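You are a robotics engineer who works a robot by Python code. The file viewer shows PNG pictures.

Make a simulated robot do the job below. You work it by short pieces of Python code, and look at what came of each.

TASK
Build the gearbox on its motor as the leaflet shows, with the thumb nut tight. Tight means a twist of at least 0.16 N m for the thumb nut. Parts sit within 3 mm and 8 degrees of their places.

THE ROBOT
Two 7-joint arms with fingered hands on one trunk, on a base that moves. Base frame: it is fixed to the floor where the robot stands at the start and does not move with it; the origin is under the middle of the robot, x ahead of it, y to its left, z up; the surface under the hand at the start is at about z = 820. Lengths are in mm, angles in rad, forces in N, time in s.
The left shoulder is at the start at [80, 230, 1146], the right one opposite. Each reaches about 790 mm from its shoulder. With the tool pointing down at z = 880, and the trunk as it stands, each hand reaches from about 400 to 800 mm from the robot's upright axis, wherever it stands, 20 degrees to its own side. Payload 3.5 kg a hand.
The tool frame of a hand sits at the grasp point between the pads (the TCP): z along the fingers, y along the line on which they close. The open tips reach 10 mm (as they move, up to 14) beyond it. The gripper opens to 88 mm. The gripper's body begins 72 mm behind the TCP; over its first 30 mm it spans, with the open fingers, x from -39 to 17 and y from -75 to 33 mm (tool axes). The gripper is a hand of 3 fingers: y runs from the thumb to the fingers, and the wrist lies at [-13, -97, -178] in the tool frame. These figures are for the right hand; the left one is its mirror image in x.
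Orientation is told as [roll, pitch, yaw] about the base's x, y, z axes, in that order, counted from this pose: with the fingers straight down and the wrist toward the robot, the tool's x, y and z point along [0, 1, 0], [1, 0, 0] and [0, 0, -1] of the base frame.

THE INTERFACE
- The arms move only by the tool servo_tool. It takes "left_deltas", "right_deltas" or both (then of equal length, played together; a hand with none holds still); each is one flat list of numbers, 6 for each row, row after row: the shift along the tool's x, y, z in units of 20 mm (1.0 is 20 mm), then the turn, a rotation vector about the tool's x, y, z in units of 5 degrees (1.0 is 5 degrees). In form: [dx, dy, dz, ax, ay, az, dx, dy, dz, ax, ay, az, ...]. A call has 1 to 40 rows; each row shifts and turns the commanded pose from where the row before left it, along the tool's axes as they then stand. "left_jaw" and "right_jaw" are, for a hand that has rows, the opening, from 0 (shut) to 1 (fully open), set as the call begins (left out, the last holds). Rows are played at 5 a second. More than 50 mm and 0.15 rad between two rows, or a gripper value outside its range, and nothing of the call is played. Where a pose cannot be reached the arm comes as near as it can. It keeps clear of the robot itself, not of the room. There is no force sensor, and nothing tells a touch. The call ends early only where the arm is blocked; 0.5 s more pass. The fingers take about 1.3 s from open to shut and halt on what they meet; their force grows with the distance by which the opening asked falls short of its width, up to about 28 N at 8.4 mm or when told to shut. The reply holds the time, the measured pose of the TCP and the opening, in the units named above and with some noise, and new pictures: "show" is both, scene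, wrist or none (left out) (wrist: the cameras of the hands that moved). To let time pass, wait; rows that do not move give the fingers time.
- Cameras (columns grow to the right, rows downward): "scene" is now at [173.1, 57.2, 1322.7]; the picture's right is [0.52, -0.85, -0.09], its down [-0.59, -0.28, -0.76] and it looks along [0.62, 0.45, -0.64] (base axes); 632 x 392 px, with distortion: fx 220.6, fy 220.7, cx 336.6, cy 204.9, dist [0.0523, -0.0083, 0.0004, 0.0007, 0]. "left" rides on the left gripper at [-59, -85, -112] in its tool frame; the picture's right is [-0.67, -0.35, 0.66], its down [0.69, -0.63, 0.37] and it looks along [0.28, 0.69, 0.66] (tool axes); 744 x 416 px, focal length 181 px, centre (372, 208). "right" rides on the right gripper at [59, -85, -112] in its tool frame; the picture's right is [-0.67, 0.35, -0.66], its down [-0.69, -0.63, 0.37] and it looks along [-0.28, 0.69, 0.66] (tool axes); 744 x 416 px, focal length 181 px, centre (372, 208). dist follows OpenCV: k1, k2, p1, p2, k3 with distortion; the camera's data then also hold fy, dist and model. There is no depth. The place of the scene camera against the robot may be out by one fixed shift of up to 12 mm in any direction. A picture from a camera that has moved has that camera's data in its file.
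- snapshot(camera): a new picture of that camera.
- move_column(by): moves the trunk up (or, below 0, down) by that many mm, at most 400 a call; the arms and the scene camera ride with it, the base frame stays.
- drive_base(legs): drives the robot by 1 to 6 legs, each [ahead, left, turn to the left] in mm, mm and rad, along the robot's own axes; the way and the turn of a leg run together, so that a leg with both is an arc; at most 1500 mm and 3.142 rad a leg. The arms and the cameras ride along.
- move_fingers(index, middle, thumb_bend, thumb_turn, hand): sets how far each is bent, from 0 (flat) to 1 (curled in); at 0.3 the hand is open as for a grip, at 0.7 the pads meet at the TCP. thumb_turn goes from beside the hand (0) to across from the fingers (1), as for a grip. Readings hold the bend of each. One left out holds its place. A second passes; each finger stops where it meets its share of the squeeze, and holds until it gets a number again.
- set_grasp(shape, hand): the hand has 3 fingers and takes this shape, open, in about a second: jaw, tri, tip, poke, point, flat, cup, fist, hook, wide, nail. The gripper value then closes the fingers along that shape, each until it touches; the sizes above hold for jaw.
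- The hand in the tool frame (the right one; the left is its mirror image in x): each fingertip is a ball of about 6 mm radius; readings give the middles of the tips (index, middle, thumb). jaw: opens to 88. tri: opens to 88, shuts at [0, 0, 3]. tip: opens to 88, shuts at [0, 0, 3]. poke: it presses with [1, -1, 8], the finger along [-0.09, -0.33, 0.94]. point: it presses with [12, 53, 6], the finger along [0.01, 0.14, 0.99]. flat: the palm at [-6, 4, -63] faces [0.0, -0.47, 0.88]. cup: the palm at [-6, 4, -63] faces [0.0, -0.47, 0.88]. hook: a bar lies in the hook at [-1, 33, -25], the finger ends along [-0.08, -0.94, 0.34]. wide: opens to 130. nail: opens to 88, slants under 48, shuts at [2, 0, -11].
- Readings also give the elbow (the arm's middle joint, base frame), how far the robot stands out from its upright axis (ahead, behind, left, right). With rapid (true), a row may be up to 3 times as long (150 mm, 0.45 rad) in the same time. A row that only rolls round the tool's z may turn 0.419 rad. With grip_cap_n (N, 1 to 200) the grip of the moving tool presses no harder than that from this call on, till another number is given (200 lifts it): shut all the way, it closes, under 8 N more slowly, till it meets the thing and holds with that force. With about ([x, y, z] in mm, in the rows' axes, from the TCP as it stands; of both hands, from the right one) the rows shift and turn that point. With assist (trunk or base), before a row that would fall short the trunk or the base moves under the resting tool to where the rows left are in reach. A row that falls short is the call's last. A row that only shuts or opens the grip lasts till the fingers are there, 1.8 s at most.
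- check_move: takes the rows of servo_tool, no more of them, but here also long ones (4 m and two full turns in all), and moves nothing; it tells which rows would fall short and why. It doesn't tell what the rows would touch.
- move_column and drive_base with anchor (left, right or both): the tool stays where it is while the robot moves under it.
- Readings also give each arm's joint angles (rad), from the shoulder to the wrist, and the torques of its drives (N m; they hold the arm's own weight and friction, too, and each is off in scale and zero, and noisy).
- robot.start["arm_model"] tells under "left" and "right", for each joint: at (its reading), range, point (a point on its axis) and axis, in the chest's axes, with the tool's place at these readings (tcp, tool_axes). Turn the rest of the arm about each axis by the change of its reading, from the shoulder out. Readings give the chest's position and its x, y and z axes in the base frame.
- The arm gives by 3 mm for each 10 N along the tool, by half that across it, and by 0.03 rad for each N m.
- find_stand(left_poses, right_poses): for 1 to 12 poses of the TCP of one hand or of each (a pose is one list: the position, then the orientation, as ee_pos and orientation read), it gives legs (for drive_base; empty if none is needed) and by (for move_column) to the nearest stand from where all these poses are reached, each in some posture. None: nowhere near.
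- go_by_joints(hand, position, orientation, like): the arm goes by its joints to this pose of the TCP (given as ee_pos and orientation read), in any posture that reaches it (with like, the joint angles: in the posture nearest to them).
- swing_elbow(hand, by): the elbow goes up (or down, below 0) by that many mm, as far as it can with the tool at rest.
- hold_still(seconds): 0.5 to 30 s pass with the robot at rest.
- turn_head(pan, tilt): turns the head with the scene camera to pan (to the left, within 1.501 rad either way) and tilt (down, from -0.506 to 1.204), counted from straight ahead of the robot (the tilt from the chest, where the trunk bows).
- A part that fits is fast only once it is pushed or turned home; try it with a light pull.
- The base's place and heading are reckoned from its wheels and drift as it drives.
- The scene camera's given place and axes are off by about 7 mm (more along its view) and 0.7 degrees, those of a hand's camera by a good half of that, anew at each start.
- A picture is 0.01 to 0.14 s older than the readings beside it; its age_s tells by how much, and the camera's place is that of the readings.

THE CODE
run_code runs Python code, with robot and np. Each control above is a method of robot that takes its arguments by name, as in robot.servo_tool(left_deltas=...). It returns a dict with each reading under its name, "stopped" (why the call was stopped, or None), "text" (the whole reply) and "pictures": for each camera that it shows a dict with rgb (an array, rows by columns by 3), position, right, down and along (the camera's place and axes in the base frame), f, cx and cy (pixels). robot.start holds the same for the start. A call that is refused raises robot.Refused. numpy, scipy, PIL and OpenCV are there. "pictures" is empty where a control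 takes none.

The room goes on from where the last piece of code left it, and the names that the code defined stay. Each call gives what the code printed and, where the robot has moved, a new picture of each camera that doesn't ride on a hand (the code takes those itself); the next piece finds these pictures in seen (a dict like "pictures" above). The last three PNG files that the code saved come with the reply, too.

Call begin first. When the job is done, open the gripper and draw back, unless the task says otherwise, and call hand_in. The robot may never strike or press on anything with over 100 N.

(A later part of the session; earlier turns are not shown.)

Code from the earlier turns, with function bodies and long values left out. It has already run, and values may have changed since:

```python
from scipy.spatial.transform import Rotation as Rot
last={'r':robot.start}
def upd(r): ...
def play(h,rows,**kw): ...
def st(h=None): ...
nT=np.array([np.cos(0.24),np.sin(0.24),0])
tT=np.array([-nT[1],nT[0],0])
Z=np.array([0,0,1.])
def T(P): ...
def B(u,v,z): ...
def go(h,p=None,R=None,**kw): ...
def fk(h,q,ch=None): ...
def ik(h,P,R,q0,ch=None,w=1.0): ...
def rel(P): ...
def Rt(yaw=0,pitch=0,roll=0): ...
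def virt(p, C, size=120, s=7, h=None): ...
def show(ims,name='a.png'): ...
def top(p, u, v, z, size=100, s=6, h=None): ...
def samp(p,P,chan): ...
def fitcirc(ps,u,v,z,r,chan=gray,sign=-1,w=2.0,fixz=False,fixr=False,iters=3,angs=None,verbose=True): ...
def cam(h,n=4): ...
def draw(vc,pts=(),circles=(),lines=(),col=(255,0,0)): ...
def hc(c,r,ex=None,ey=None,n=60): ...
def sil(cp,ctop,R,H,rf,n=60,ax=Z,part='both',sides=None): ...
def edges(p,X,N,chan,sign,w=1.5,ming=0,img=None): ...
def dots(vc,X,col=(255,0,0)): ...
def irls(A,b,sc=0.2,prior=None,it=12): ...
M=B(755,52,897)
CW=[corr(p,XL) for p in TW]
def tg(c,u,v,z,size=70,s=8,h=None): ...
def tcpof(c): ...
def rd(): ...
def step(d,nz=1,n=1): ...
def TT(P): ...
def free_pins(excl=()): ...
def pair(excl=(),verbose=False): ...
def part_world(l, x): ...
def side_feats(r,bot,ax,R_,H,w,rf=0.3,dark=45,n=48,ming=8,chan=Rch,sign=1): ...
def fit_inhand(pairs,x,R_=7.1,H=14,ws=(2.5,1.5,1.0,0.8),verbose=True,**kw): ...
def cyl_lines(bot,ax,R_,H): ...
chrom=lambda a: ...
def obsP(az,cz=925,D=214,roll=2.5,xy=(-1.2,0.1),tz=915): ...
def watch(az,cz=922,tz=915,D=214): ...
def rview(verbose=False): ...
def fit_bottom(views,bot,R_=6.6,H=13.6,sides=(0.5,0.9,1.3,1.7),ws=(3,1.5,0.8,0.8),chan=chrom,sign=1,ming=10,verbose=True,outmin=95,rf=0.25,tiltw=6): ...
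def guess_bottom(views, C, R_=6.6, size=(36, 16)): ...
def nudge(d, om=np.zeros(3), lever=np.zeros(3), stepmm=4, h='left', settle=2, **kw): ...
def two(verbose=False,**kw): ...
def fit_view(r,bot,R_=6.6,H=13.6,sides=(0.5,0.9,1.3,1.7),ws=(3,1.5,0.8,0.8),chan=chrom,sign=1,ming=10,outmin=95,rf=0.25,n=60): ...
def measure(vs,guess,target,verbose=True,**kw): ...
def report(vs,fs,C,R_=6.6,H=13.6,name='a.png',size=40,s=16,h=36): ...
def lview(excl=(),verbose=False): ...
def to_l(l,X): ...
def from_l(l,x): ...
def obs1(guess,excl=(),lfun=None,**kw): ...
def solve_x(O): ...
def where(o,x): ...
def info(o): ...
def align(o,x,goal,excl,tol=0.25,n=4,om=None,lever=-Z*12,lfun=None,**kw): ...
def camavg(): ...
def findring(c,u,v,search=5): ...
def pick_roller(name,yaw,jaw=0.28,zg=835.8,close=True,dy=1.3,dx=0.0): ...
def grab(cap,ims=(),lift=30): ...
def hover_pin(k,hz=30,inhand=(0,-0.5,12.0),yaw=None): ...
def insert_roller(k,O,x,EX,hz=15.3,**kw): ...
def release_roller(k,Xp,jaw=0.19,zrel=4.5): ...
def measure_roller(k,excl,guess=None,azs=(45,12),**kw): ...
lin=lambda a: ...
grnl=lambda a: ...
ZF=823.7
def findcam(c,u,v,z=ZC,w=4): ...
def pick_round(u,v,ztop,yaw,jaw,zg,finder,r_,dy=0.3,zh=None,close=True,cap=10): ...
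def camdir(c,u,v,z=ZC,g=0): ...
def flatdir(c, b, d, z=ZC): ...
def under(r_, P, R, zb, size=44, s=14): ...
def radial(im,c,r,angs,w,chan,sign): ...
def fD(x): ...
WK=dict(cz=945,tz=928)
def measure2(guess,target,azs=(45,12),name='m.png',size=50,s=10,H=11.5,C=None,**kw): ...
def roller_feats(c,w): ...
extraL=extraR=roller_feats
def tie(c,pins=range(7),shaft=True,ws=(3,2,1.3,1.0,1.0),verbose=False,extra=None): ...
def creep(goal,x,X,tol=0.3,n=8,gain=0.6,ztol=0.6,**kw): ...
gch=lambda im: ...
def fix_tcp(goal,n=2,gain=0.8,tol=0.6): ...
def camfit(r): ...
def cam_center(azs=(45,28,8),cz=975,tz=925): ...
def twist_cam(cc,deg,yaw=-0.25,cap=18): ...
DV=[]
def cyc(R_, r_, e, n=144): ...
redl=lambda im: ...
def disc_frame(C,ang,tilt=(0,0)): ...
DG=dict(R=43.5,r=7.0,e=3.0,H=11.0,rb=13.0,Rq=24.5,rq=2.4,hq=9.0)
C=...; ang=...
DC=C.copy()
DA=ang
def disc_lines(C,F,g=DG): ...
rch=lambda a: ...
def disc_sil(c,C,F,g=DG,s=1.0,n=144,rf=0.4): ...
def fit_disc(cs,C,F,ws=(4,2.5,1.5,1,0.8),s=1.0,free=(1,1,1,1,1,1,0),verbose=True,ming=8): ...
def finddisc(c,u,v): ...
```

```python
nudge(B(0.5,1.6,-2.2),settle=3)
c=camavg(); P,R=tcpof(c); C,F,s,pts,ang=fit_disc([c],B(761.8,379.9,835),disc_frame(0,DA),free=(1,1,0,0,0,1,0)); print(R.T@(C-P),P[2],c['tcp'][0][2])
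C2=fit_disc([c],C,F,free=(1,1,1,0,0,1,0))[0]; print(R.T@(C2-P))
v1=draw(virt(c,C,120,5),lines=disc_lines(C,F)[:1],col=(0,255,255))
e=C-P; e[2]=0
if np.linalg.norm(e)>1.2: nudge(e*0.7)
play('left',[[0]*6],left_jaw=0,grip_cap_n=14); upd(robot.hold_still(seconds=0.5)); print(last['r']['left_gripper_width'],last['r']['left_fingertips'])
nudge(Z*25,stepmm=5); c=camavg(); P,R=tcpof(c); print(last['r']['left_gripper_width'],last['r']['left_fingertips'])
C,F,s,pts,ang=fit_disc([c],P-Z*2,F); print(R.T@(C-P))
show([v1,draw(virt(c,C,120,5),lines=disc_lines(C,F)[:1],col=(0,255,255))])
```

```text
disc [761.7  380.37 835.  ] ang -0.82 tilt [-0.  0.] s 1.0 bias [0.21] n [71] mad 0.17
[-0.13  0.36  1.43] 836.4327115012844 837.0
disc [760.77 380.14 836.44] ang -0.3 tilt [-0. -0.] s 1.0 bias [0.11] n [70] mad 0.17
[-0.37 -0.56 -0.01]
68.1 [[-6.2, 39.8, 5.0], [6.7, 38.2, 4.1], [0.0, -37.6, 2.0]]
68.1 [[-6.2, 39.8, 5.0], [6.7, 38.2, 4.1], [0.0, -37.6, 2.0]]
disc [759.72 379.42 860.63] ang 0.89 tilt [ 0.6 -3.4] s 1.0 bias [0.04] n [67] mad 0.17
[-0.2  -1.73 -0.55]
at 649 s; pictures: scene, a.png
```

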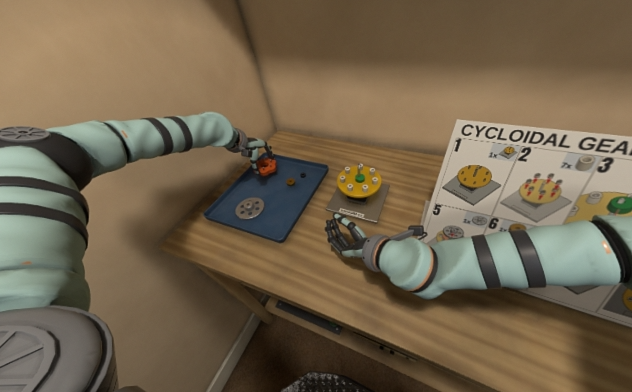

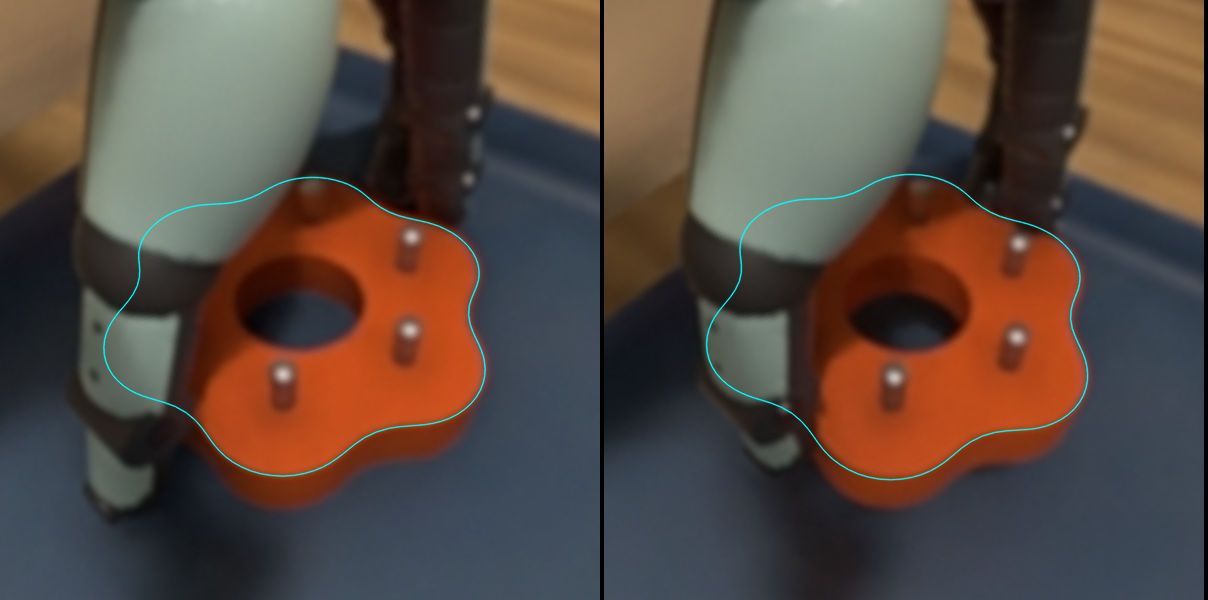

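```python
DY=np.radians(-28.7); DGoal=M+B(-0.05,-3.0,0)
go('left',B(750,330,930),Rt(-0.1),step=15); go('left',B(750,190,990),Rt(DY),step=20)
go('left',DGoal+Z*92-B(1.2,1.5,0),Rt(DY),step=20); go('left',DGoal+Z*76-B(1.2,1.5,0),Rt(DY),step=8)
upd(robot.hold_still(seconds=0.5)); print(last['r']['left_gripper_width'],last['r']['left_fingertips'])
watch(45,cz=965,tz=935)
l=lview(verbose=True); r_=rview(True); P,R=tcpof(l)
show([virt(r_,M+Z*40,130,6.5,110),virt(l,M+Z*40,150,4.8)])
```

```text
65.8 [[-7.7, 42.2, 5.5], [7.7, 38.9, 2.6], [-1.1, -36.2, 3.0]]
tie left [ 2.8  4.4 -0.1] [ 0.23 -0.12 -0.01] bias [-0.01 -0.23  0.06  0.  ] 203 inl 170 0.11
tie right [0.3 0.  1.1] [ 0.37 -0.52 -0.03] bias [-0.01  0.    0.    0.1 ] 172 inl 139 0.13
at 657 s; pictures: scene, a.png
```

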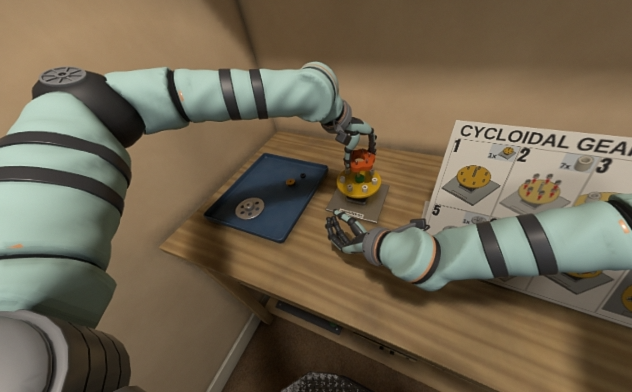

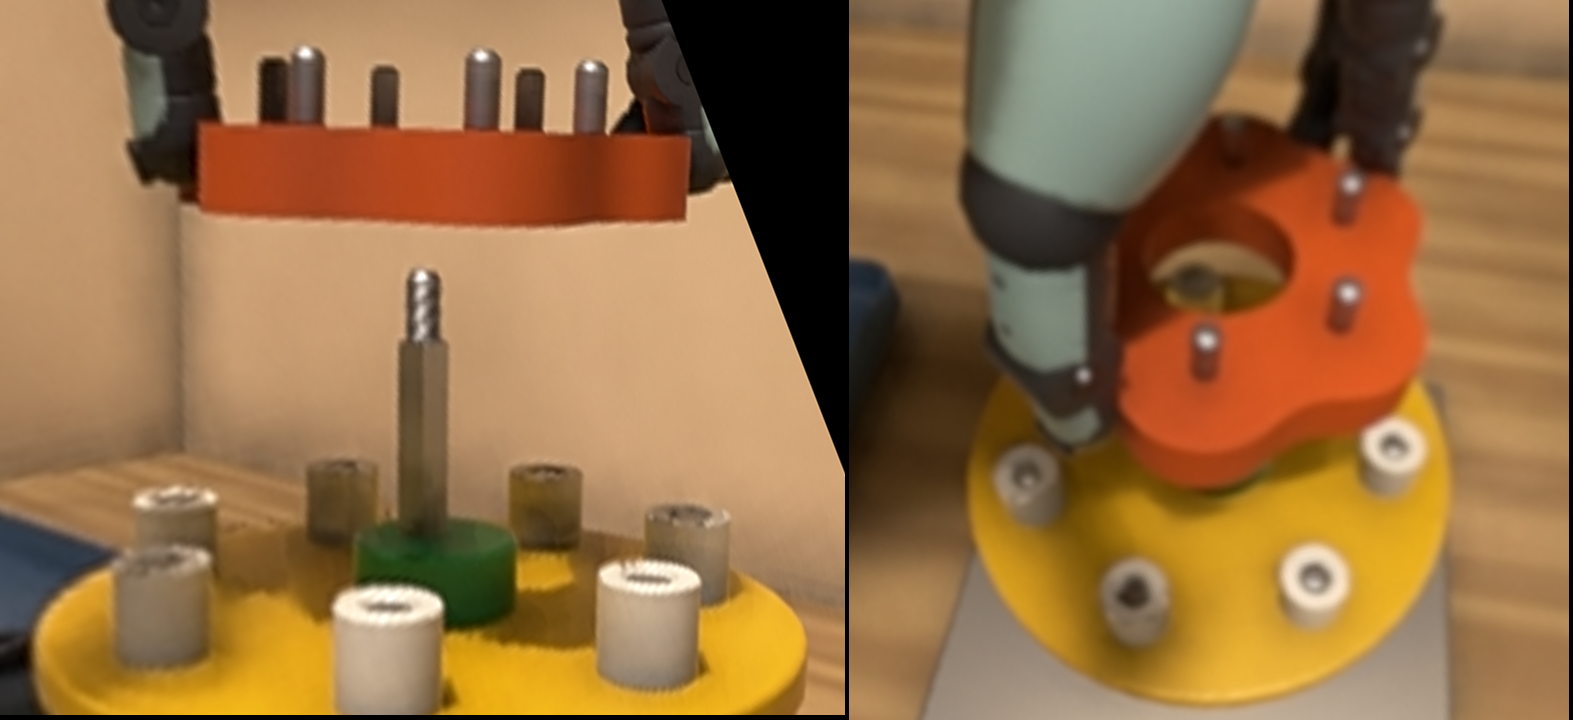

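```python
DG.update(hq=10.5,rq=2.25)
def disc_pins(c,C,F,s=1.0,g=DG):
    Xs=[];Ns=[];K=[]
    for k_ in range(6):
        a=np.radians(30+60*k_); rad=np.cos(a)*F[:,0]+np.sin(a)*F[:,1]; q=C+s*(g['Rq']*rad+F[:,2]*g['hq'])
        X,N=sil(c['position'],q,g['rq'],g['hq'],1.3,12,ax=F[:,2],part='top',sides=[2,3,4,5,6,7]); Xs.append(X);Ns.append(N);K+=[rad]*len(X)
    return np.vstack(Xs),np.vstack(Ns),np.array(K)
def fit_disc2(l,r,C,F,s=1.0,ws=(3,2,1.3,1,0.8),geo=False,verbose=True,cs=None):
    C=C.copy();F=F.copy(); cs=cs or [l,r]
    for w in ws:
        A=[];b=[];pts=[];kinds=[]
        for i,c in enumerate(cs):
            X,N=disc_sil(c,C,F,s=s); t,ok,gm=edges(c,X,N,rch,-1,w,8); E=X+N*t[:,None]
            ok&=(samp(c,E-N*1.3,rch)[0]>12)&(samp(c,E+N*1.5,rch)[0]<8); X,N,t=X[ok],N[ok],t[ok]; pp=[X+N*t[:,None]]
            ex=np.zeros((len(X),8)); ex[:,3+2*(c['hand']=='right')]=1; ex[:,2]=np.where((X-C)@F[:,2]<-5,-N@F[:,2],0)
            A+=list(np.c_[N,np.cross(X-C,N),((X-C)*N).sum(1),ex]); b+=list(t)
            if w<2.5:
                X,N,K=disc_pins(c,C,F,s); t,ok,gm=edges(c,X,N,chrom,1,min(w,1.4),10); E=X+N*t[:,None]
                ok&=samp(c,E+N*1.0,chrom)[0]>80; X,N,t,K=X[ok],N[ok],t[ok],K[ok]; pp.append(X+N*t[:,None])
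                ex=np.zeros((len(X),8)); ex[:,0]=(N*K).sum(1); ex[:,1]=N@F[:,2]; ex[:,4+2*(c['hand']=='right')]=1
                A+=list(np.c_[N,np.cross(X-C,N),((X-C)*N).sum(1),ex]); b+=list(t)
            pts.append(np.vstack(pp))
        gp=0.5 if geo and w<2 else 1e3
        pr=np.r_[np.array([.03,.03,.03,4,4,1])*(np.array([1,1,1,6,6,6]) if w>2.5 else 1),30 if geo and w<2 else 1e5,gp,gp,gp,[2]*5]
        d,res=irls(A,b,sc=0.15 if w<2 else 0.6,prior=pr); C+=d[:3]; F=Rot.from_rotvec(d[3:6]).as_matrix()@F; s+=d[6]
        if geo: DG['Rq']+=d[7]; DG['hq']+=d[8]; DG['H']+=d[9]
    ang=np.degrees(np.arctan2(F[:,0]@tT,F[:,0]@nT))
    if verbose: print('disc bottom',TT(C-F[:,2]*DG['H']*s-DGoal),'ang',ang.round(2),'tilt',(TT(F[:,2])[:2]*57.3).round(1),'s',round(s,3),'bias',d[10:14],'n',[len(p) for p in pts],'mad',np.median(np.abs(res)).round(2))
    return C,F,s,pts,ang
watch(45,cz=985,tz=935); l=lview(); r_=rview(); P,R=tcpof(l)
C,F,s,pts,ang=fit_disc2(l,r_,P-Z*1.5,disc_frame(0,DY,(0.05,0.04)),geo=True,ws=(4,3,2,1.5,1.3,1,0.8,0.8)); print(DG)
def dshow(l,r,C,F,pts,name='a.png',ctr=None):
    ctr=C-Z*12 if ctr is None else ctr
    show([dots(draw(virt(c,ctr,115,7,90),lines=disc_lines(C,F)[:3],col=(0,255,255)),p_,(0,255,0)) for c,p_ in zip((l,r),pts)],name)
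dshow(l,r_,C,F,pts)
```

```text
disc bottom [-1.21  1.25 62.3 ] ang -27.61 tilt [-0.1 -2.1] s 0.982 bias [-0.01  0.01  0.01  0.06] n [130, 191] mad 0.07
{'R': 44.0, 'r': 7.7, 'e': 2.95, 'H': np.float64(12.176734916956182), 'rb': 13.2, 'Rq': np.float64(24.642988159496994), 'rq': 2.25, 'hq': np.float64(10.453440646255881)}
at 658 s; pictures: scene, a.png
```

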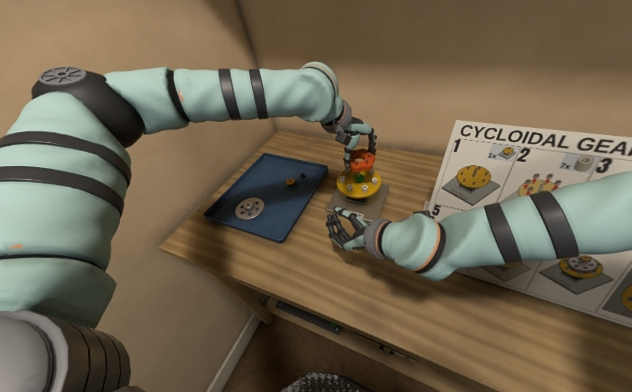

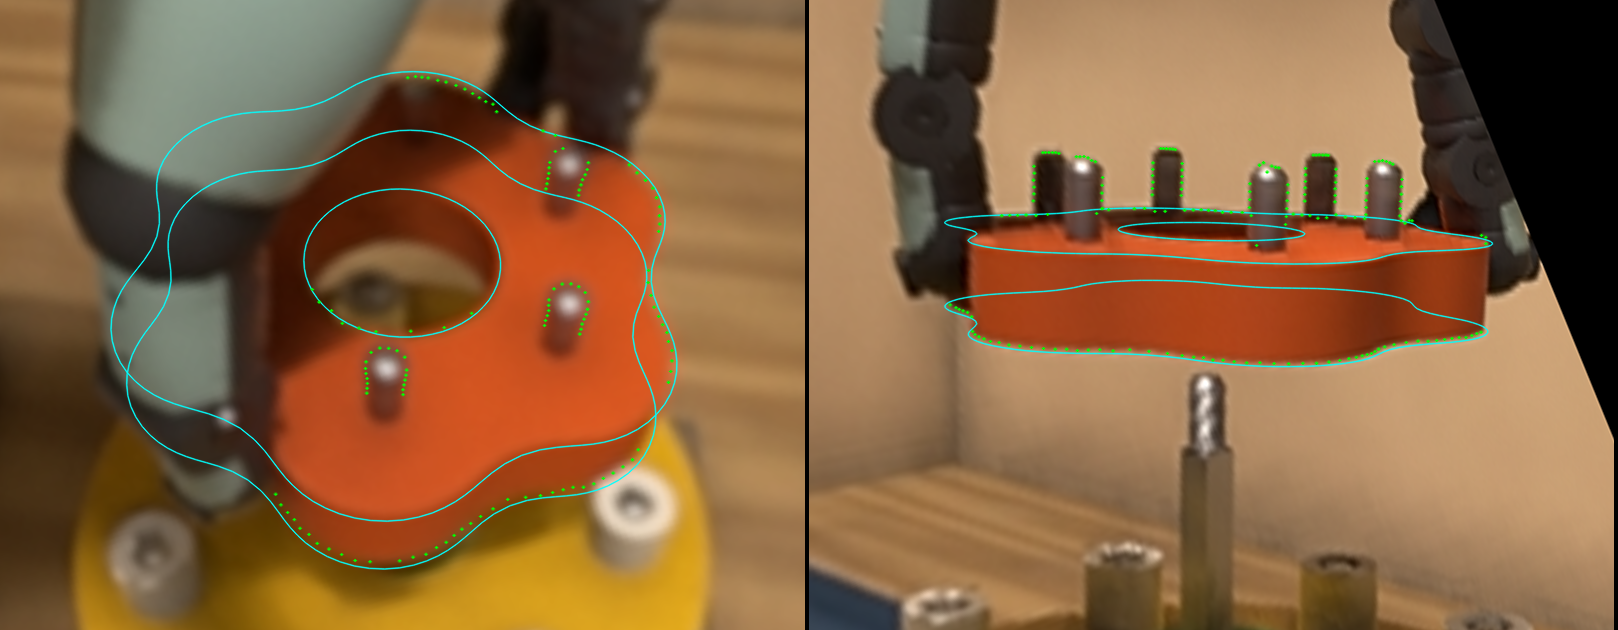

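```python
DS=s; FG=disc_frame(0,np.radians(-28.8))
def disc_step(zb,gain=1.0,rot=True,stepmm=5,show_=True):
    global C,F,l,r_,pts
    Hh=DG['H']*DS; bot=C-F[:,2]*Hh; e=DGoal+Z*zb-bot; e[:2]*=gain
    om=Rot.from_matrix(FG@F.T).as_rotvec()*gain if rot else np.zeros(3); P,R=tcpof(l)
    nudge(e,om=om,lever=bot-P,stepmm=stepmm,settle=3)
    F=Rot.from_rotvec(om).as_matrix()@F; C=bot+e+F[:,2]*Hh
    l=lview(); r_=rview(); C,F,_,pts,ang=fit_disc2(l,r_,C,F,s=DS)
    if show_: dshow(l,r_,C,F,pts)
disc_step(58); disc_step(35); watch(45,cz=965,tz=925); disc_step(19)
print(last['r']['left_gripper_width'],last['r']['left_fingertips'])
```

```text
disc bottom [-1.14 -0.06 58.05] ang -29.08 tilt [0.2 0.1] s 0.982 bias [0.06 0.   0.01 0.08] n [131, 195] mad 0.08
disc bottom [ 0.9   1.5  34.14] ang -28.25 tilt [-0.3  0. ] s 0.982 bias [-0.01  0.01  0.05  0.04] n [126, 172] mad 0.1
disc bottom [-0.98 -2.07 19.51] ang -29.05 tilt [ 0.2 -0.1] s 0.982 bias [-0.   -0.02 -0.06 -0.04] n [127, 162] mad 0.13
70.2 [[-6.8, 41.2, 5.1], [7.4, 38.8, 4.1], [0.4, -36.9, 2.7]]
at 663 s; pictures: scene, a.png
```

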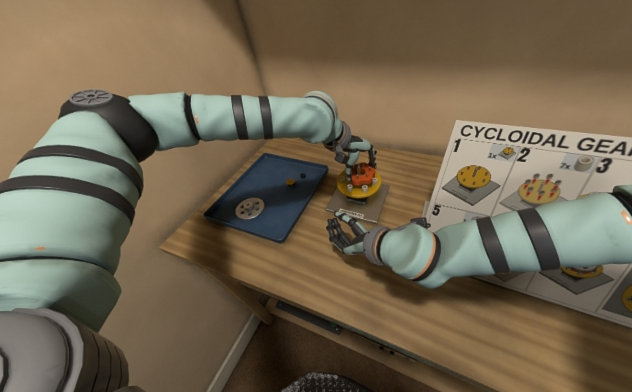

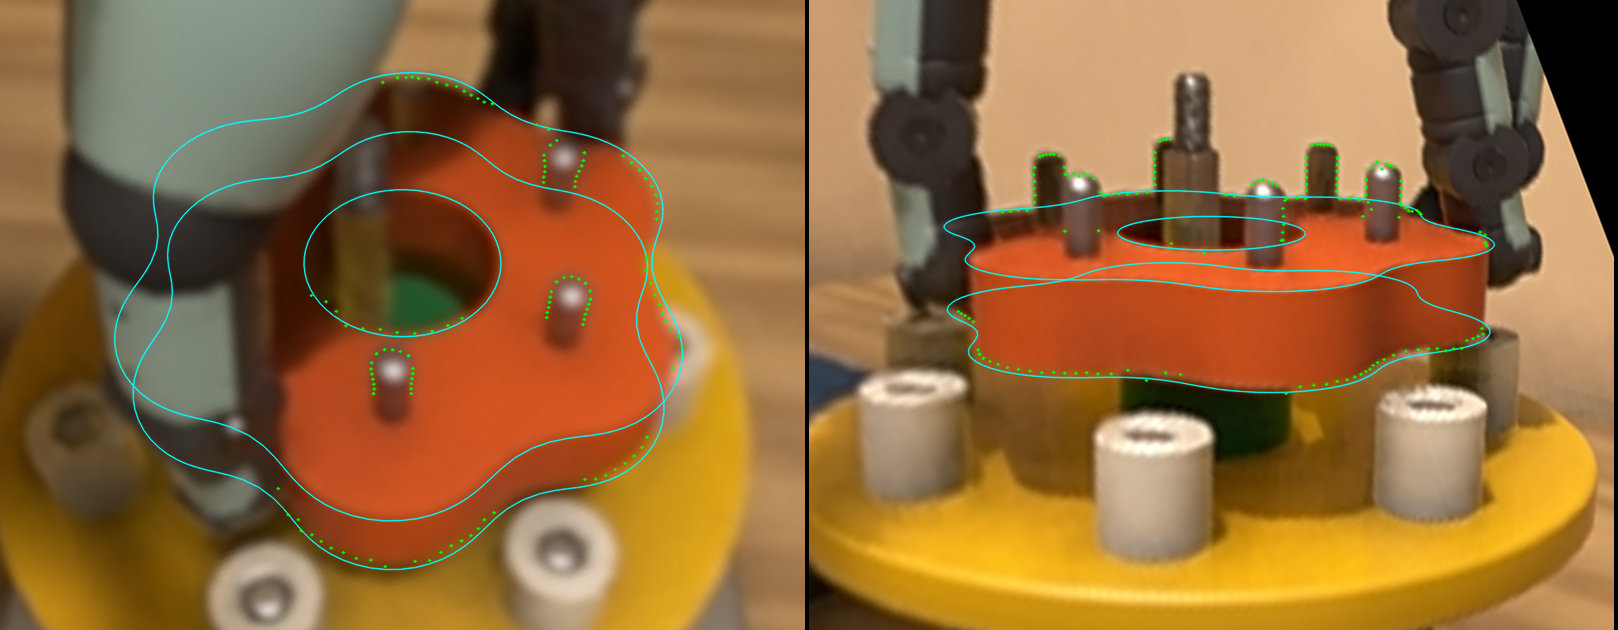

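```python
def boff(): return TT(C-F[:,2]*DG['H']*DS-DGoal)
disc_step(16.5,gain=0.8,rot=False,show_=False)
for i in range(7):
    e=boff()
    if np.hypot(*e[:2])<0.3 and abs(e[2]-15.2)<0.7: break
    disc_step(e[2]+0.7*(15.2-e[2]),gain=0.6,rot=False,show_=False)
l=lview(verbose=True); r_=rview(True); C,F,_,pts,ang=fit_disc2(l,r_,C,F,s=DS); dshow(l,r_,C,F,pts)
```

```text
disc bottom [-0.82 -0.37 16.54] ang -28.95 tilt [ 0.2 -0.1] s 0.982 bias [ 0.   -0.01 -0.07  0.02] n [122, 147] mad 0.13
disc bottom [ 0.15 -0.2  15.69] ang -28.23 tilt [ 0.5 -0.5] s 0.982 bias [ 0.01 -0.    0.02  0.01] n [121, 149] mad 0.13
tie left [1.9 2.9 1.5] [ 0.1  -0.29  0.  ] bias [-0.01 -0.18  0.39  0.  ] 164 inl 138 0.13
tie right [ 0.7 -0.1  0.6] [ 0.07 -0.48 -0.11] bias [-0.    0.    0.   -0.13] 122 inl 97 0.12
disc bottom [ 0.18 -0.19 15.67] ang -28.26 tilt [ 0.5 -0.6] s 0.982 bias [-0.04 -0.01  0.02  0.03] n [123, 149] mad 0.15
at 665 s; pictures: scene, a.png
```

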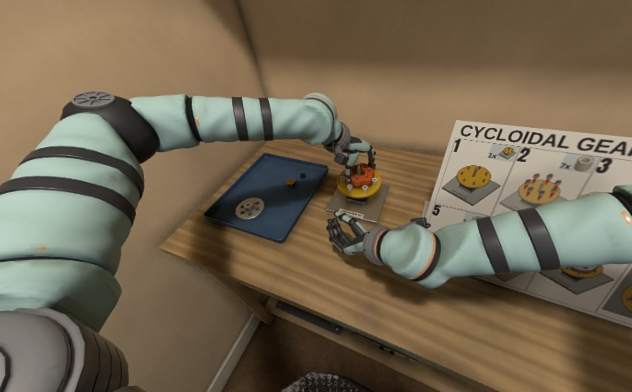

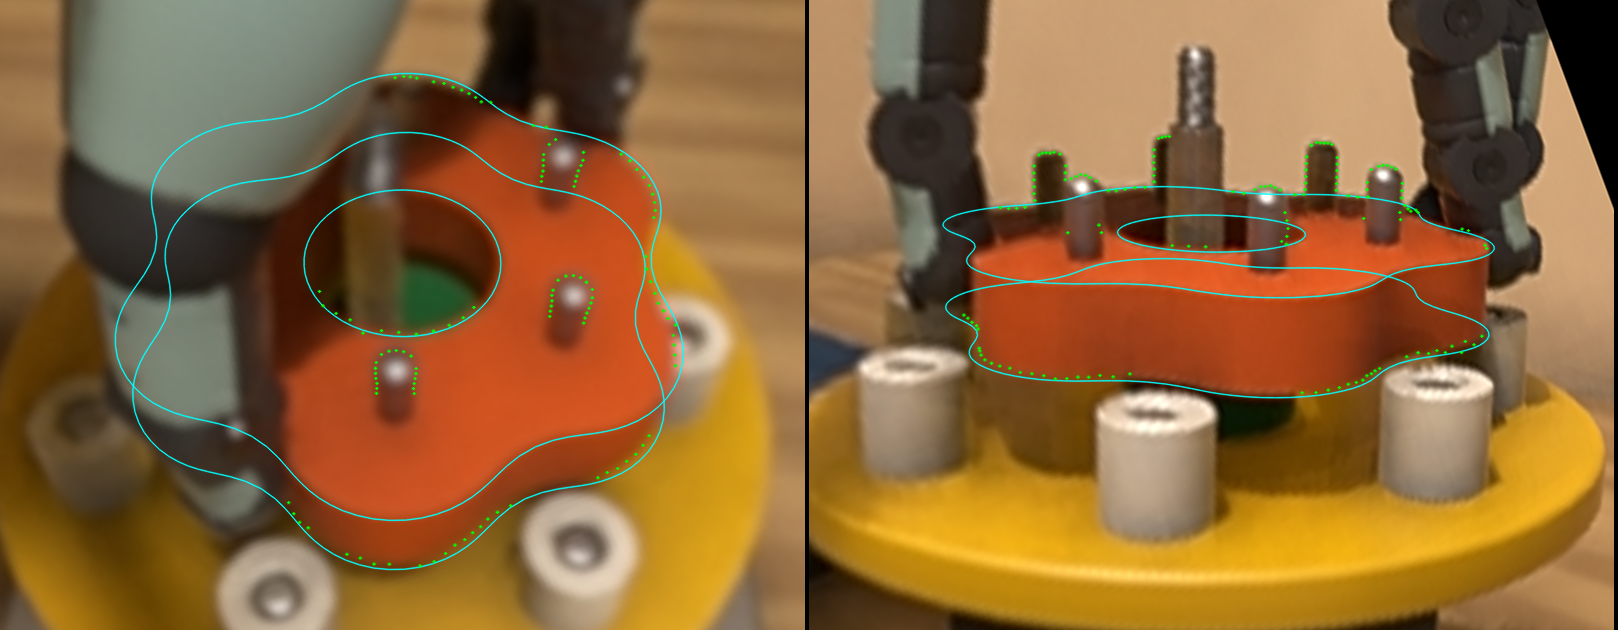

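```python
for zb in (14.2,12.7,11.2):
    z0=boff()[2]; disc_step(zb,gain=0.5,rot=False,stepmm=1,show_=False)
    if np.hypot(*TT(F[:,2])[:2])*57.3>2.0: break
dshow(l,r_,C,F,pts); print(last['r']['left_fingertips'])
```

```text
disc bottom [ 0.42 -0.43 14.26] ang -28.33 tilt [0.7 0. ] s 0.982 bias [-0.08 -0.01  0.03  0.01] n [125, 149] mad 0.15
disc bottom [ 0.36  0.25 13.17] ang -28.54 tilt [ 0.2 -0.5] s 0.982 bias [ 0.02 -0.01  0.01  0.02] n [128, 147] mad 0.14
disc bottom [ 0.13  0.07 11.28] ang -28.54 tilt [ 0.3 -0.5] s 0.982 bias [-0.05 -0.01  0.01  0.  ] n [124, 137] mad 0.13
[[-6.8, 41.2, 5.1], [7.7, 38.5, 4.5], [-0.7, -35.5, 2.5]]
at 668 s; pictures: scene, a.png
```

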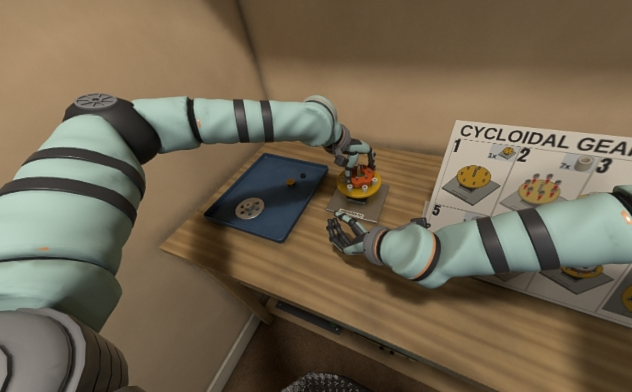

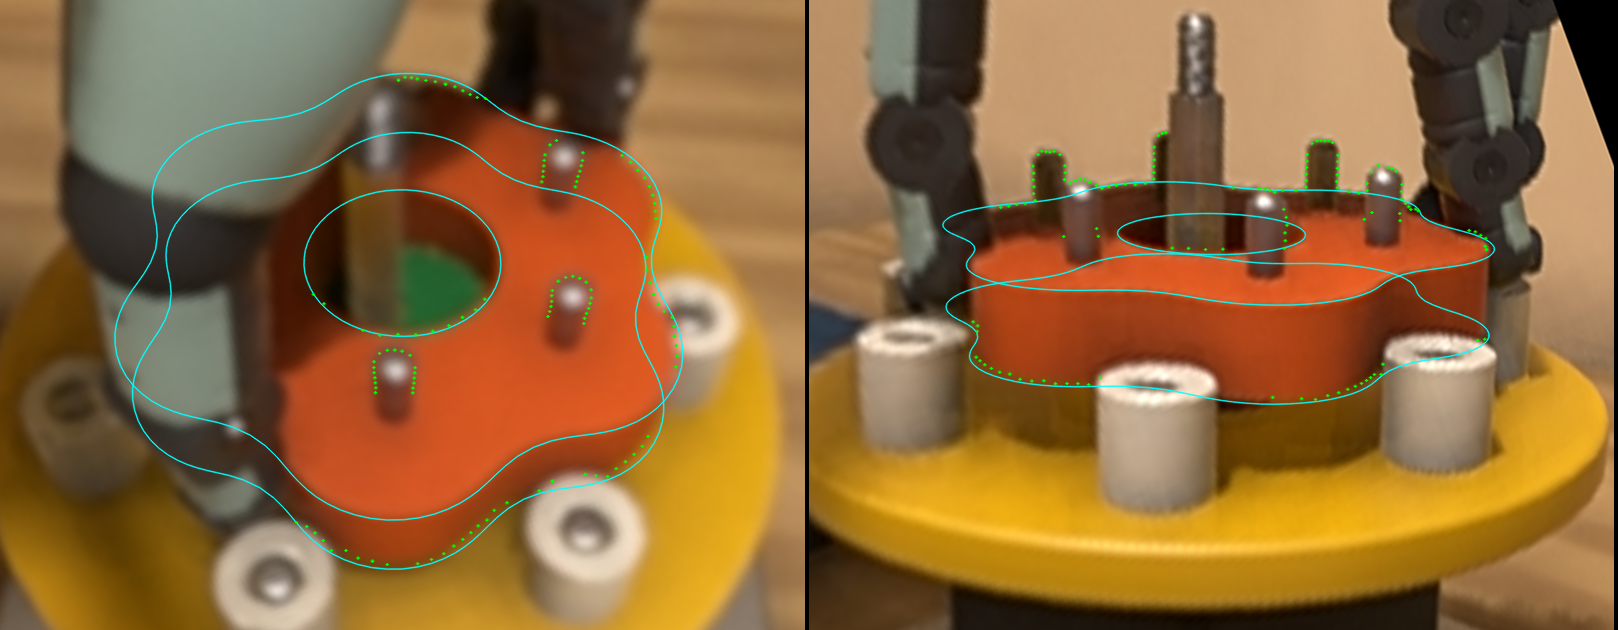

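```python
disc_step(10.2,gain=0.3,rot=False,stepmm=1,show_=False)
play('left',[[0]*6]*4,left_jaw=0.88); upd(robot.hold_still(seconds=0.5)); r1=rview()
nudge(Z*55,stepmm=6)
l=lview(); r_=rview()
C,F,_,pts,ang=fit_disc2(l,r_,DGoal+Z*12.5,FG,s=DS,ws=(4,3,2,1.3,1,0.8)); dshow(l,r_,C,F,pts,ctr=M+Z*12); show([virt(r1,M+Z*20,120,6,80)],'b.png')
```

```text
disc bottom [ 0.62  0.81 10.9 ] ang -30.23 tilt [-0.3 -0.9] s 0.982 bias [ 0.   -0.02 -0.08  0.01] n [124, 136] mad 0.11
disc bottom [0.53 0.84 0.14] ang -29.07 tilt [-0.2 -0. ] s 0.982 bias [ 0.    0.08 -0.1  -0.02] n [170, 150] mad 0.13
at 674 s; pictures: scene, a.png, b.png
```

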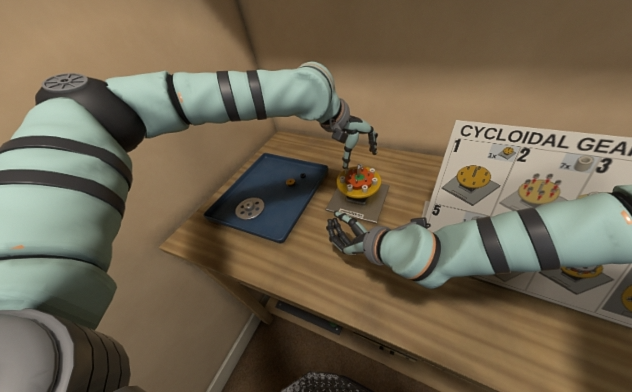

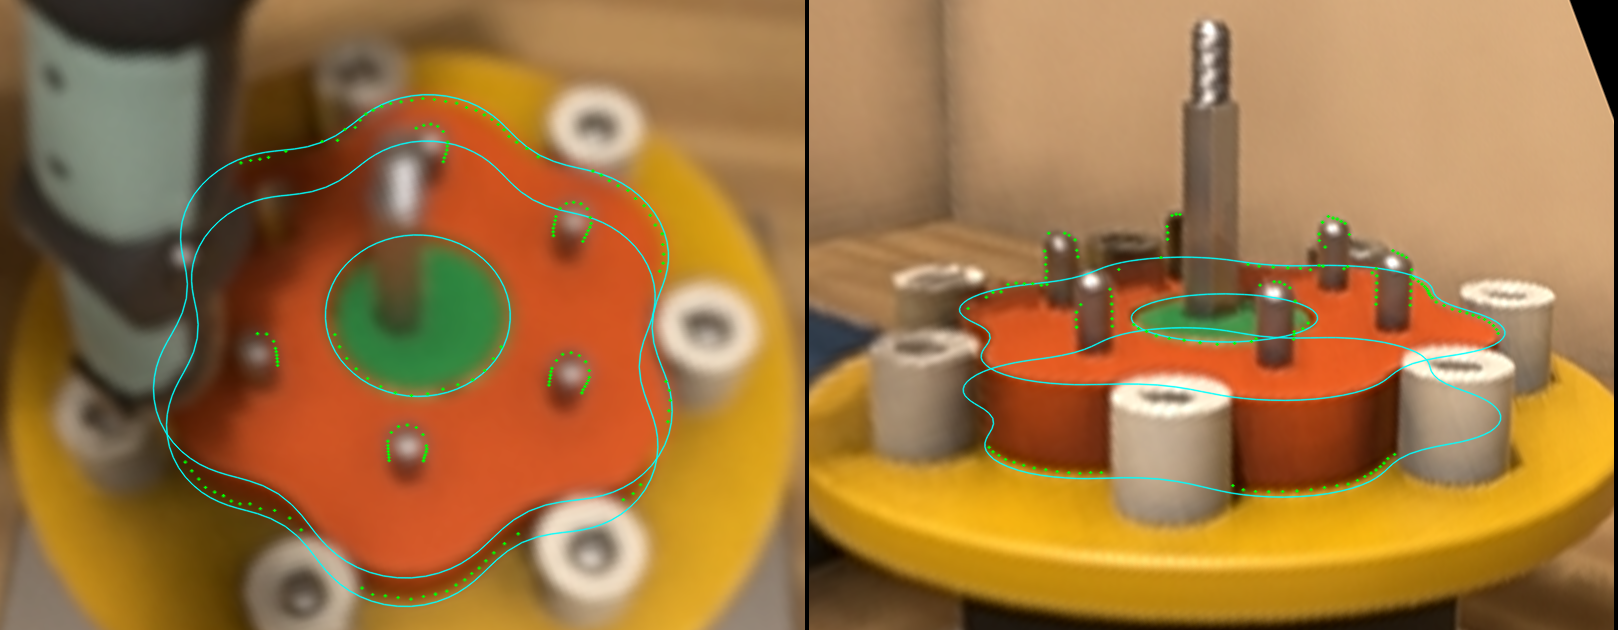

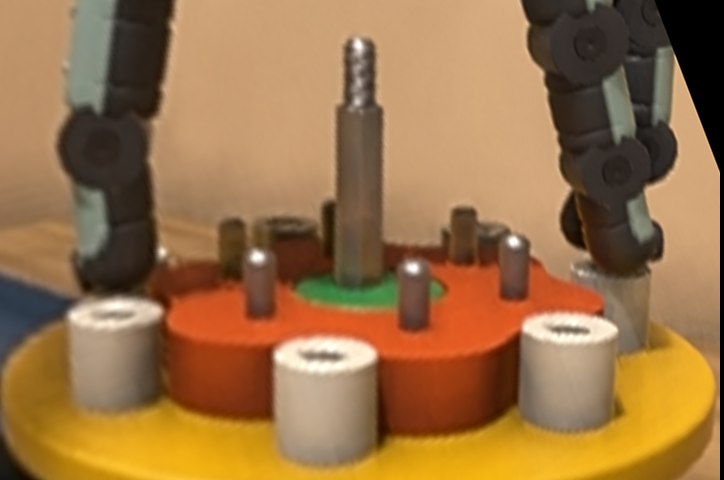

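```python
nudge(Z*15); go('left',B(832,112,985),Rt(0),jaw=0.5); upd(robot.hold_still(seconds=0.5))
l=tie(cam('left',8),pins=[],shaft=False,extra=extraL,verbose=True)
Cd,Fd,_,pts,ang=fit_disc([l],DGoal+Z*12,FG,s=DS,free=(1,1,0,0,0,1,0)); print(TT(Cd-M))
im0=top(l,755,52,M[2]+12.5,124,5.6)
go('left',B(760,200,985),Rt(0)); go('left',B(720,300,930),Rt(0))
FV=[]
for (u,v,z,yaw) in [(685,385,880,0.0),(660,400,885,0.5),(650,300,872,0.9),(700,290,872,0.0)]:
    q,e=ik('left',B(u,v,z),Rt(yaw),np.array(last['r']['left_joint angles'])); el=T(fk('left',q)[2][3])
    if el[1]>405: print('skip',el); continue
    try: go('left',B(u,v,z),Rt(yaw))
    except RuntimeError: continue
    upd(robot.hold_still(seconds=0.5)); c=cam('left',6); P,R=tcpof(c); c['position']=c['position']+0.5*(c['tcp'][0]-P); FV.append(c); print(T(c['position']),T(last['r']['left_elbow']))
show([im0]+[tg(c,609,337,828,100,7) for c in FV[:1]],'a.png'); show([virt(c,B(609,337,832),100,5.5) for c in FV[1:]],'b.png')
```

```text
tie left [ 0.1  0.3 -2.8] [-0.01 -0.03 -0.02] bias [ 0.01 -0.34  0.21  0.  ] 329 inl 284 0.11
disc [755.33  49.69 909.  ] ang -29.12 tilt [ 0. -0.] s 0.982 bias [-0.05] n [105] mad 0.09
[ 0.33 -2.31 12.  ]
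[605.5 323.7 991.1] [ 321.7  389.7 1182.2]
[617.5 310.9 989.6] [ 309.   393.9 1192.8]
[646.4 203.1 982.8] [ 359.7  375.8 1171.8]
[620.8 233.7 977.6] [ 351.   381.1 1176.7]
at 688 s; pictures: scene, a.png, b.png
```

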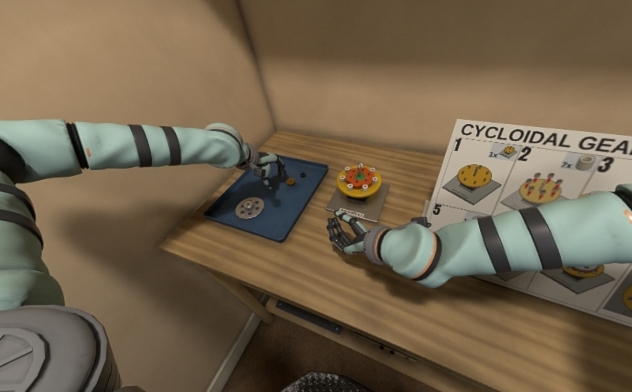

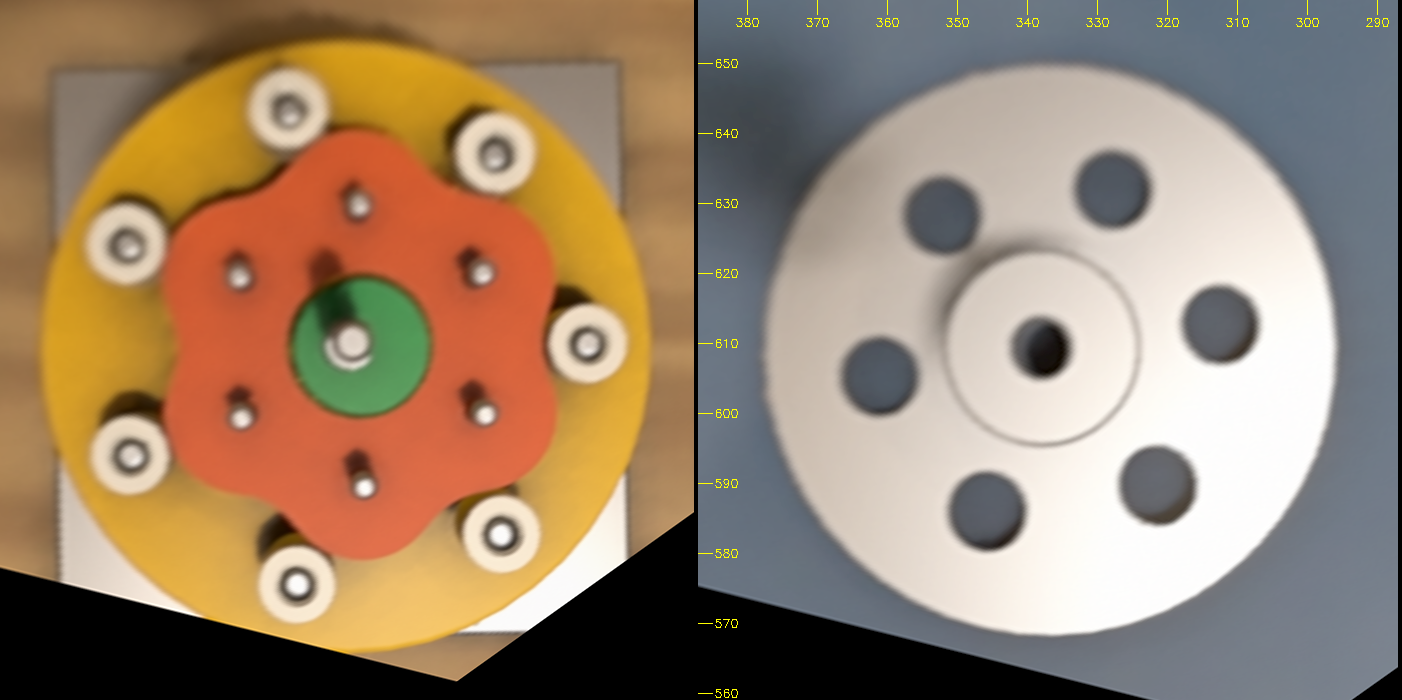

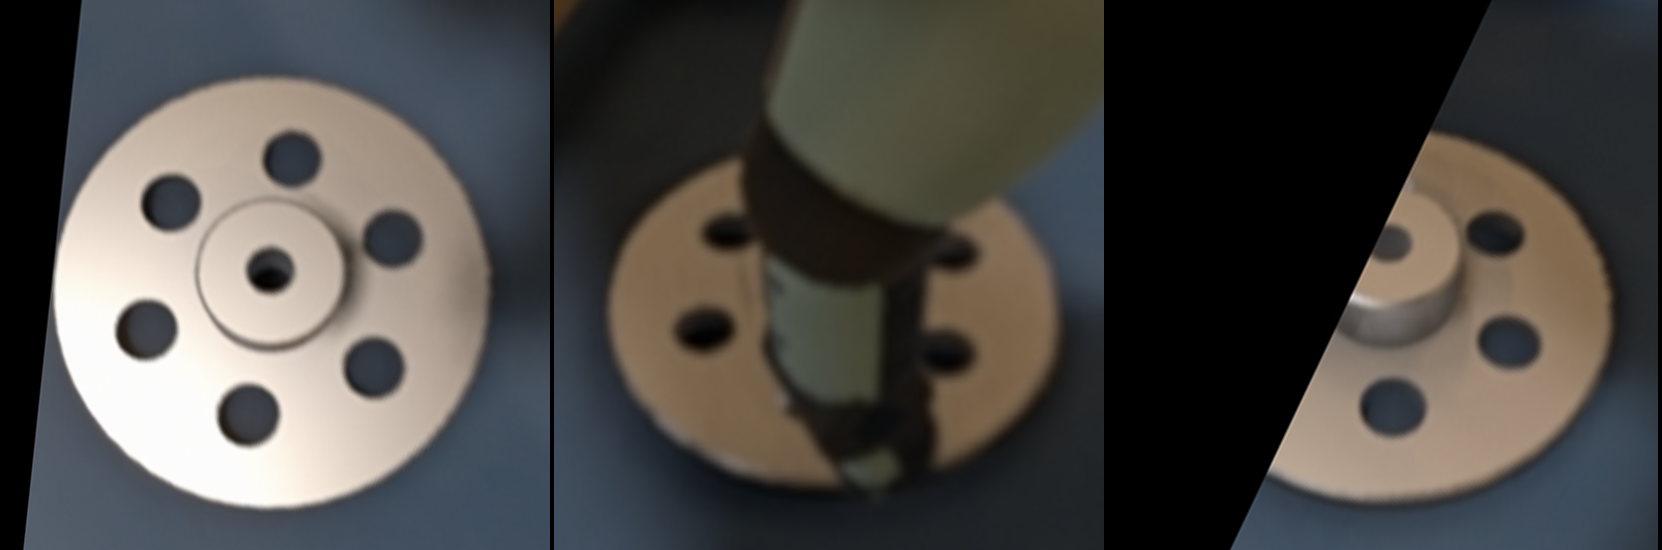

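```python
brl=lambda im:(lambda b:b[...,0]-0.6*b[...,2])(lin(im))
fp=fitcirc([FV[0],FV[1],FV[2],FV[3]],609,336.5,829,40.5,chan=brl,w=3,iters=4)
hs=[]
for k_ in range(6):
    a=np.radians(-21.4+60*k_); hs.append(fitcirc([FV[0]],fp[0]+24.5*np.cos(a),fp[1]+24.5*np.sin(a),fp[2],5.6,chan=brl,sign=1,w=2,fixz=True,verbose=False))
hs=np.array(hs); hcn=hs[:,:2].mean(0); print(hcn,np.hypot(*(hs[:,:2]-hcn).T),(np.degrees(np.arctan2(*(hs[:,:2]-hcn).T[::-1]))+30)%60-30,hs[:,3])
print('hole z',end=' '); fitcirc([FV[0],FV[1],FV[3]],*hs[5,:2],fp[2],5.6,chan=brl,sign=1,w=2)
print('hole z',end=' '); fitcirc([FV[0],FV[1],FV[3]],*hs[0,:2],fp[2],5.6,chan=brl,sign=1,w=2)
print('bore',end=' '); fb=fitcirc([FV[0],FV[1],FV[3]],609,336.5,843,4.2,chan=brl,sign=1,w=2.5,iters=4)
ls=lambda:[hc(B(fp[0],fp[1],fp[2]),fp[3]),hc(B(fp[0],fp[1],ZF),fp[3]),hc(B(fp[0],fp[1],fb[2]),12.7),hc(B(fp[0],fp[1],fp[2]),12.7)]
show([draw(virt(c,B(609,337,832),100,8),lines=ls(),col=(0,255,255)) for c in (CW[1],FV[3])],'b.png')
```

```text
u,v,z,r [609.37 336.59 827.91  40.77] n [37, 28, 35, 25] mad 0.27
[608.91 336.71] [24.68 24.65 24.63 24.66 24.65 24.61] [-21.36 -21.35 -21.37 -21.31 -21.38 -21.36] [5.92 5.91 5.93 5.91 5.81 5.84]
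hole z u,v,z,r [612.67 312.31 828.14   5.83] n [48, 48, 48] mad 0.31
hole z u,v,z,r [631.94 327.64 828.05   5.89] n [48, 48, 48] mad 0.32
bore u,v,z,r [608.94 336.59 842.01   4.32] n [48, 48, 24] mad 0.21
at 688 s; pictures: b.png
```

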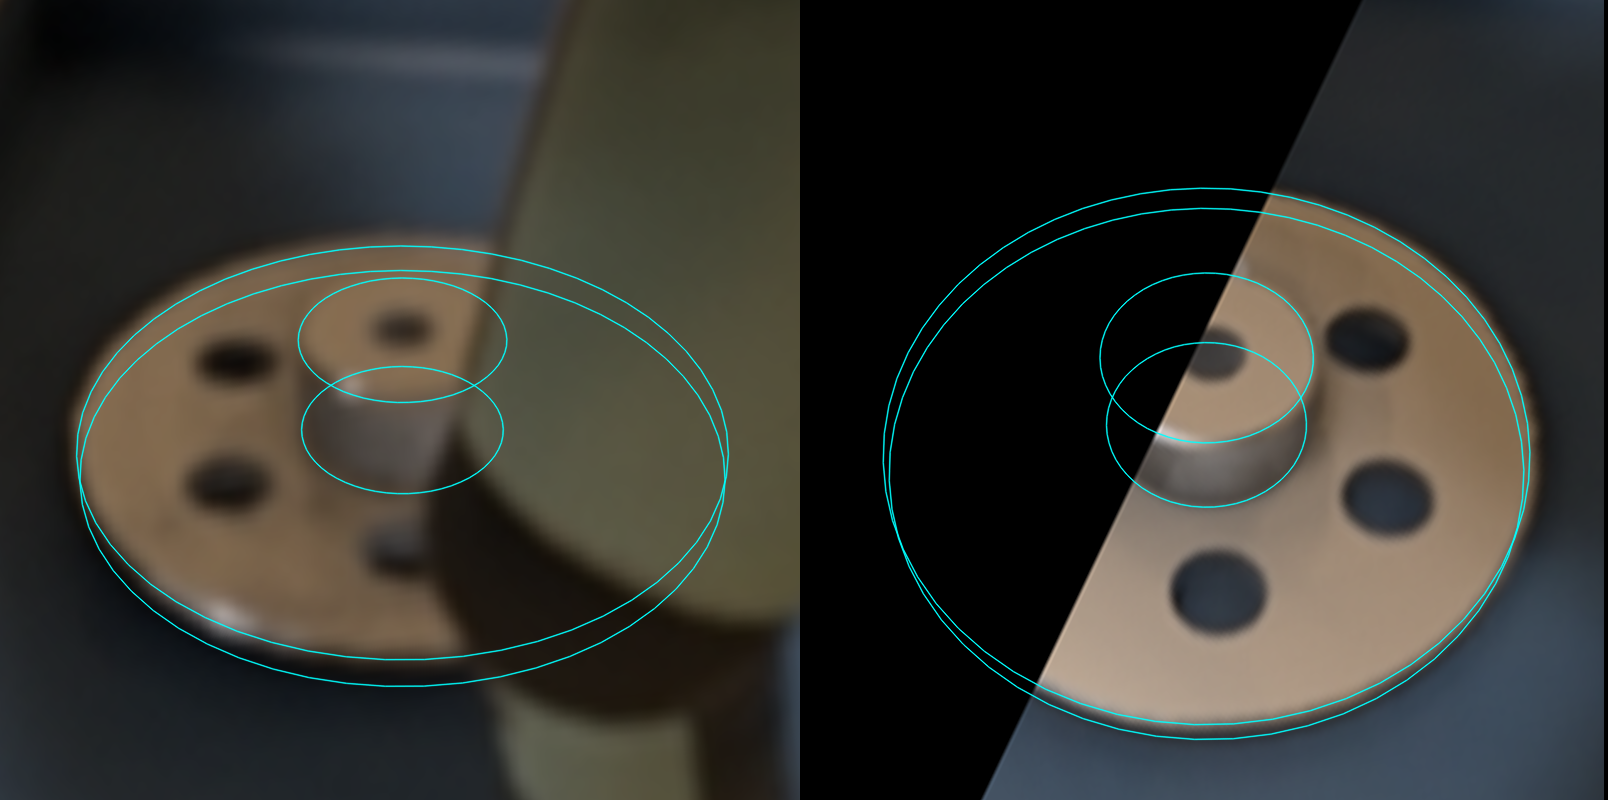

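```python
FGm=dict(R=40.8,T=5.0,Rh=24.65,rh=5.8,Rb=12.9,Hb=14.0,rb=4.3)
def fl_lines(C,F,g=FGm,s=1.0):
    L_=[hc(C,g['R']*s,F[:,0],F[:,1]),hc(C-F[:,2]*g['T']*s,g['R']*s,F[:,0],F[:,1]),hc(C+F[:,2]*g['Hb']*s,g['Rb']*s,F[:,0],F[:,1]),hc(C+F[:,2]*g['Hb']*s,g['rb']*s,F[:,0],F[:,1])]
    for k_ in range(6):
        a=np.radians(60*k_); L_.append(hc(C+s*g['Rh']*(np.cos(a)*F[:,0]+np.sin(a)*F[:,1]),g['rh']*s,F[:,0],F[:,1]))
    return L_
def ring_sil(c,ctr,r_,F,inner,which,n):
    # occluding part of a circular edge; 'top' edges of a face whose normal is F[:,2]
    a=np.linspace(0,2*np.pi,n,endpoint=False); D=np.cos(a)[:,None]*F[:,0]+np.sin(a)[:,None]*F[:,1]; X=ctr+r_*D; Nw=-D if inner else D; ax=F[:,2]
    d=X-c['position']; d/=np.linalg.norm(d,axis=1)[:,None]; f_=(Nw*d).sum(1)
    keep={'top':f_>0.0,'bot':f_<0.0,'all':f_>-9}[which]
    Ni=np.cross(d,np.cross(ax,Nw)); Ni/=np.linalg.norm(Ni,axis=1)[:,None]
    ref=Nw if which=='all' else Nw+(ax if which=='top' else -ax); Ni*=np.sign((Ni*ref).sum(1))[:,None]
    return X[keep],Ni[keep]
linG=lambda im:lin(im).mean(2)
def find_flange(c,u,v,z=828.3,ang=-21.36,free=(1,1,0,0,0,1),F=None,verbose=True,ws=(3,1.5,1,1)):
    C=B(u,v,z); F=disc_frame(0,np.radians(ang)) if F is None else F
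    for w in ws:
        XN=[ring_sil(c,C,FGm['R']-0.2,F,False,'all',72)]+[ring_sil(c,C+FGm['Rh']*(np.cos(a)*F[:,0]+np.sin(a)*F[:,1]),FGm['rh'],F,True,'all',20) for a in np.radians(np.arange(6)*60)]
        X=np.vstack([q[0] for q in XN]);N=np.vstack([q[1] for q in XN]); kind=np.concatenate([np.full(len(q[0]),min(i,1)) for i,q in enumerate(XN)])
        t,ok,gm=edges(c,X,N,brl,-1,w,1.0); ok&=gm>0.25*np.percentile(gm[ok],80); X,N,t,kind=X[ok],N[ok],t[ok],kind[ok]
        d,res=irls(np.c_[N,np.cross(X-C,N),kind==0,kind==1],t,sc=0.15 if w<2 else 0.7,prior=np.r_[np.where(np.array(free)>0,[.03,.03,.03,8,8,2],1e4),2,2]); C=C+d[:3]; F=Rot.from_rotvec(d[3:6]).as_matrix()@F
    ang=np.degrees(np.arctan2(F[:,0]@tT,F[:,0]@nT))
    if verbose: print('flange',TT(C),'ang',ang.round(2),'tilt',(TT(F[:,2])[:2]*57.3).round(1),len(t),np.median(np.abs(res)).round(2))
    return C,F,ang
q,e=ik('left',B(609,337,841),Rt(0.3),np.array(last['r']['left_joint angles'])); print(q,T(fk('left',q)[2][3]))
pick_round(609.0,336.7,842.3,0.3,0.45,840.8,lambda c,u,v:find_flange(c,u,v)[0]+Z*14,12.9,dy=0.2,zh=866,close=False); st('left')
```

```text
[ 1.15  1.8  -1.56  2.01  0.92 -0.7   1.58] [ 295.8  399.7 1189.9]
flange [610.36 337.11 828.3 ] ang -21.48 tilt [ 0. -0.] 150 0.08
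found [610.4 337.1 842.3] tcp [608.  336.7 866.4] elbow [ 279.9  396.  1203.3]
flange [609.42 336.8  828.3 ] ang -21.41 tilt [ 0. -0.] 114 0.12
in tool [-0.52  1.42 -1.76] z 840.5
left [510.4, 472.6, 840.0] [-0.002, 0.004, 0.535] w 39.6 q [1.147, 1.817, -1.548, 2.018, 0.932, -0.691, 1.553] elb [187.0, 454.9, 1191.3]
at 695 s; pictures: scene, a.png
```

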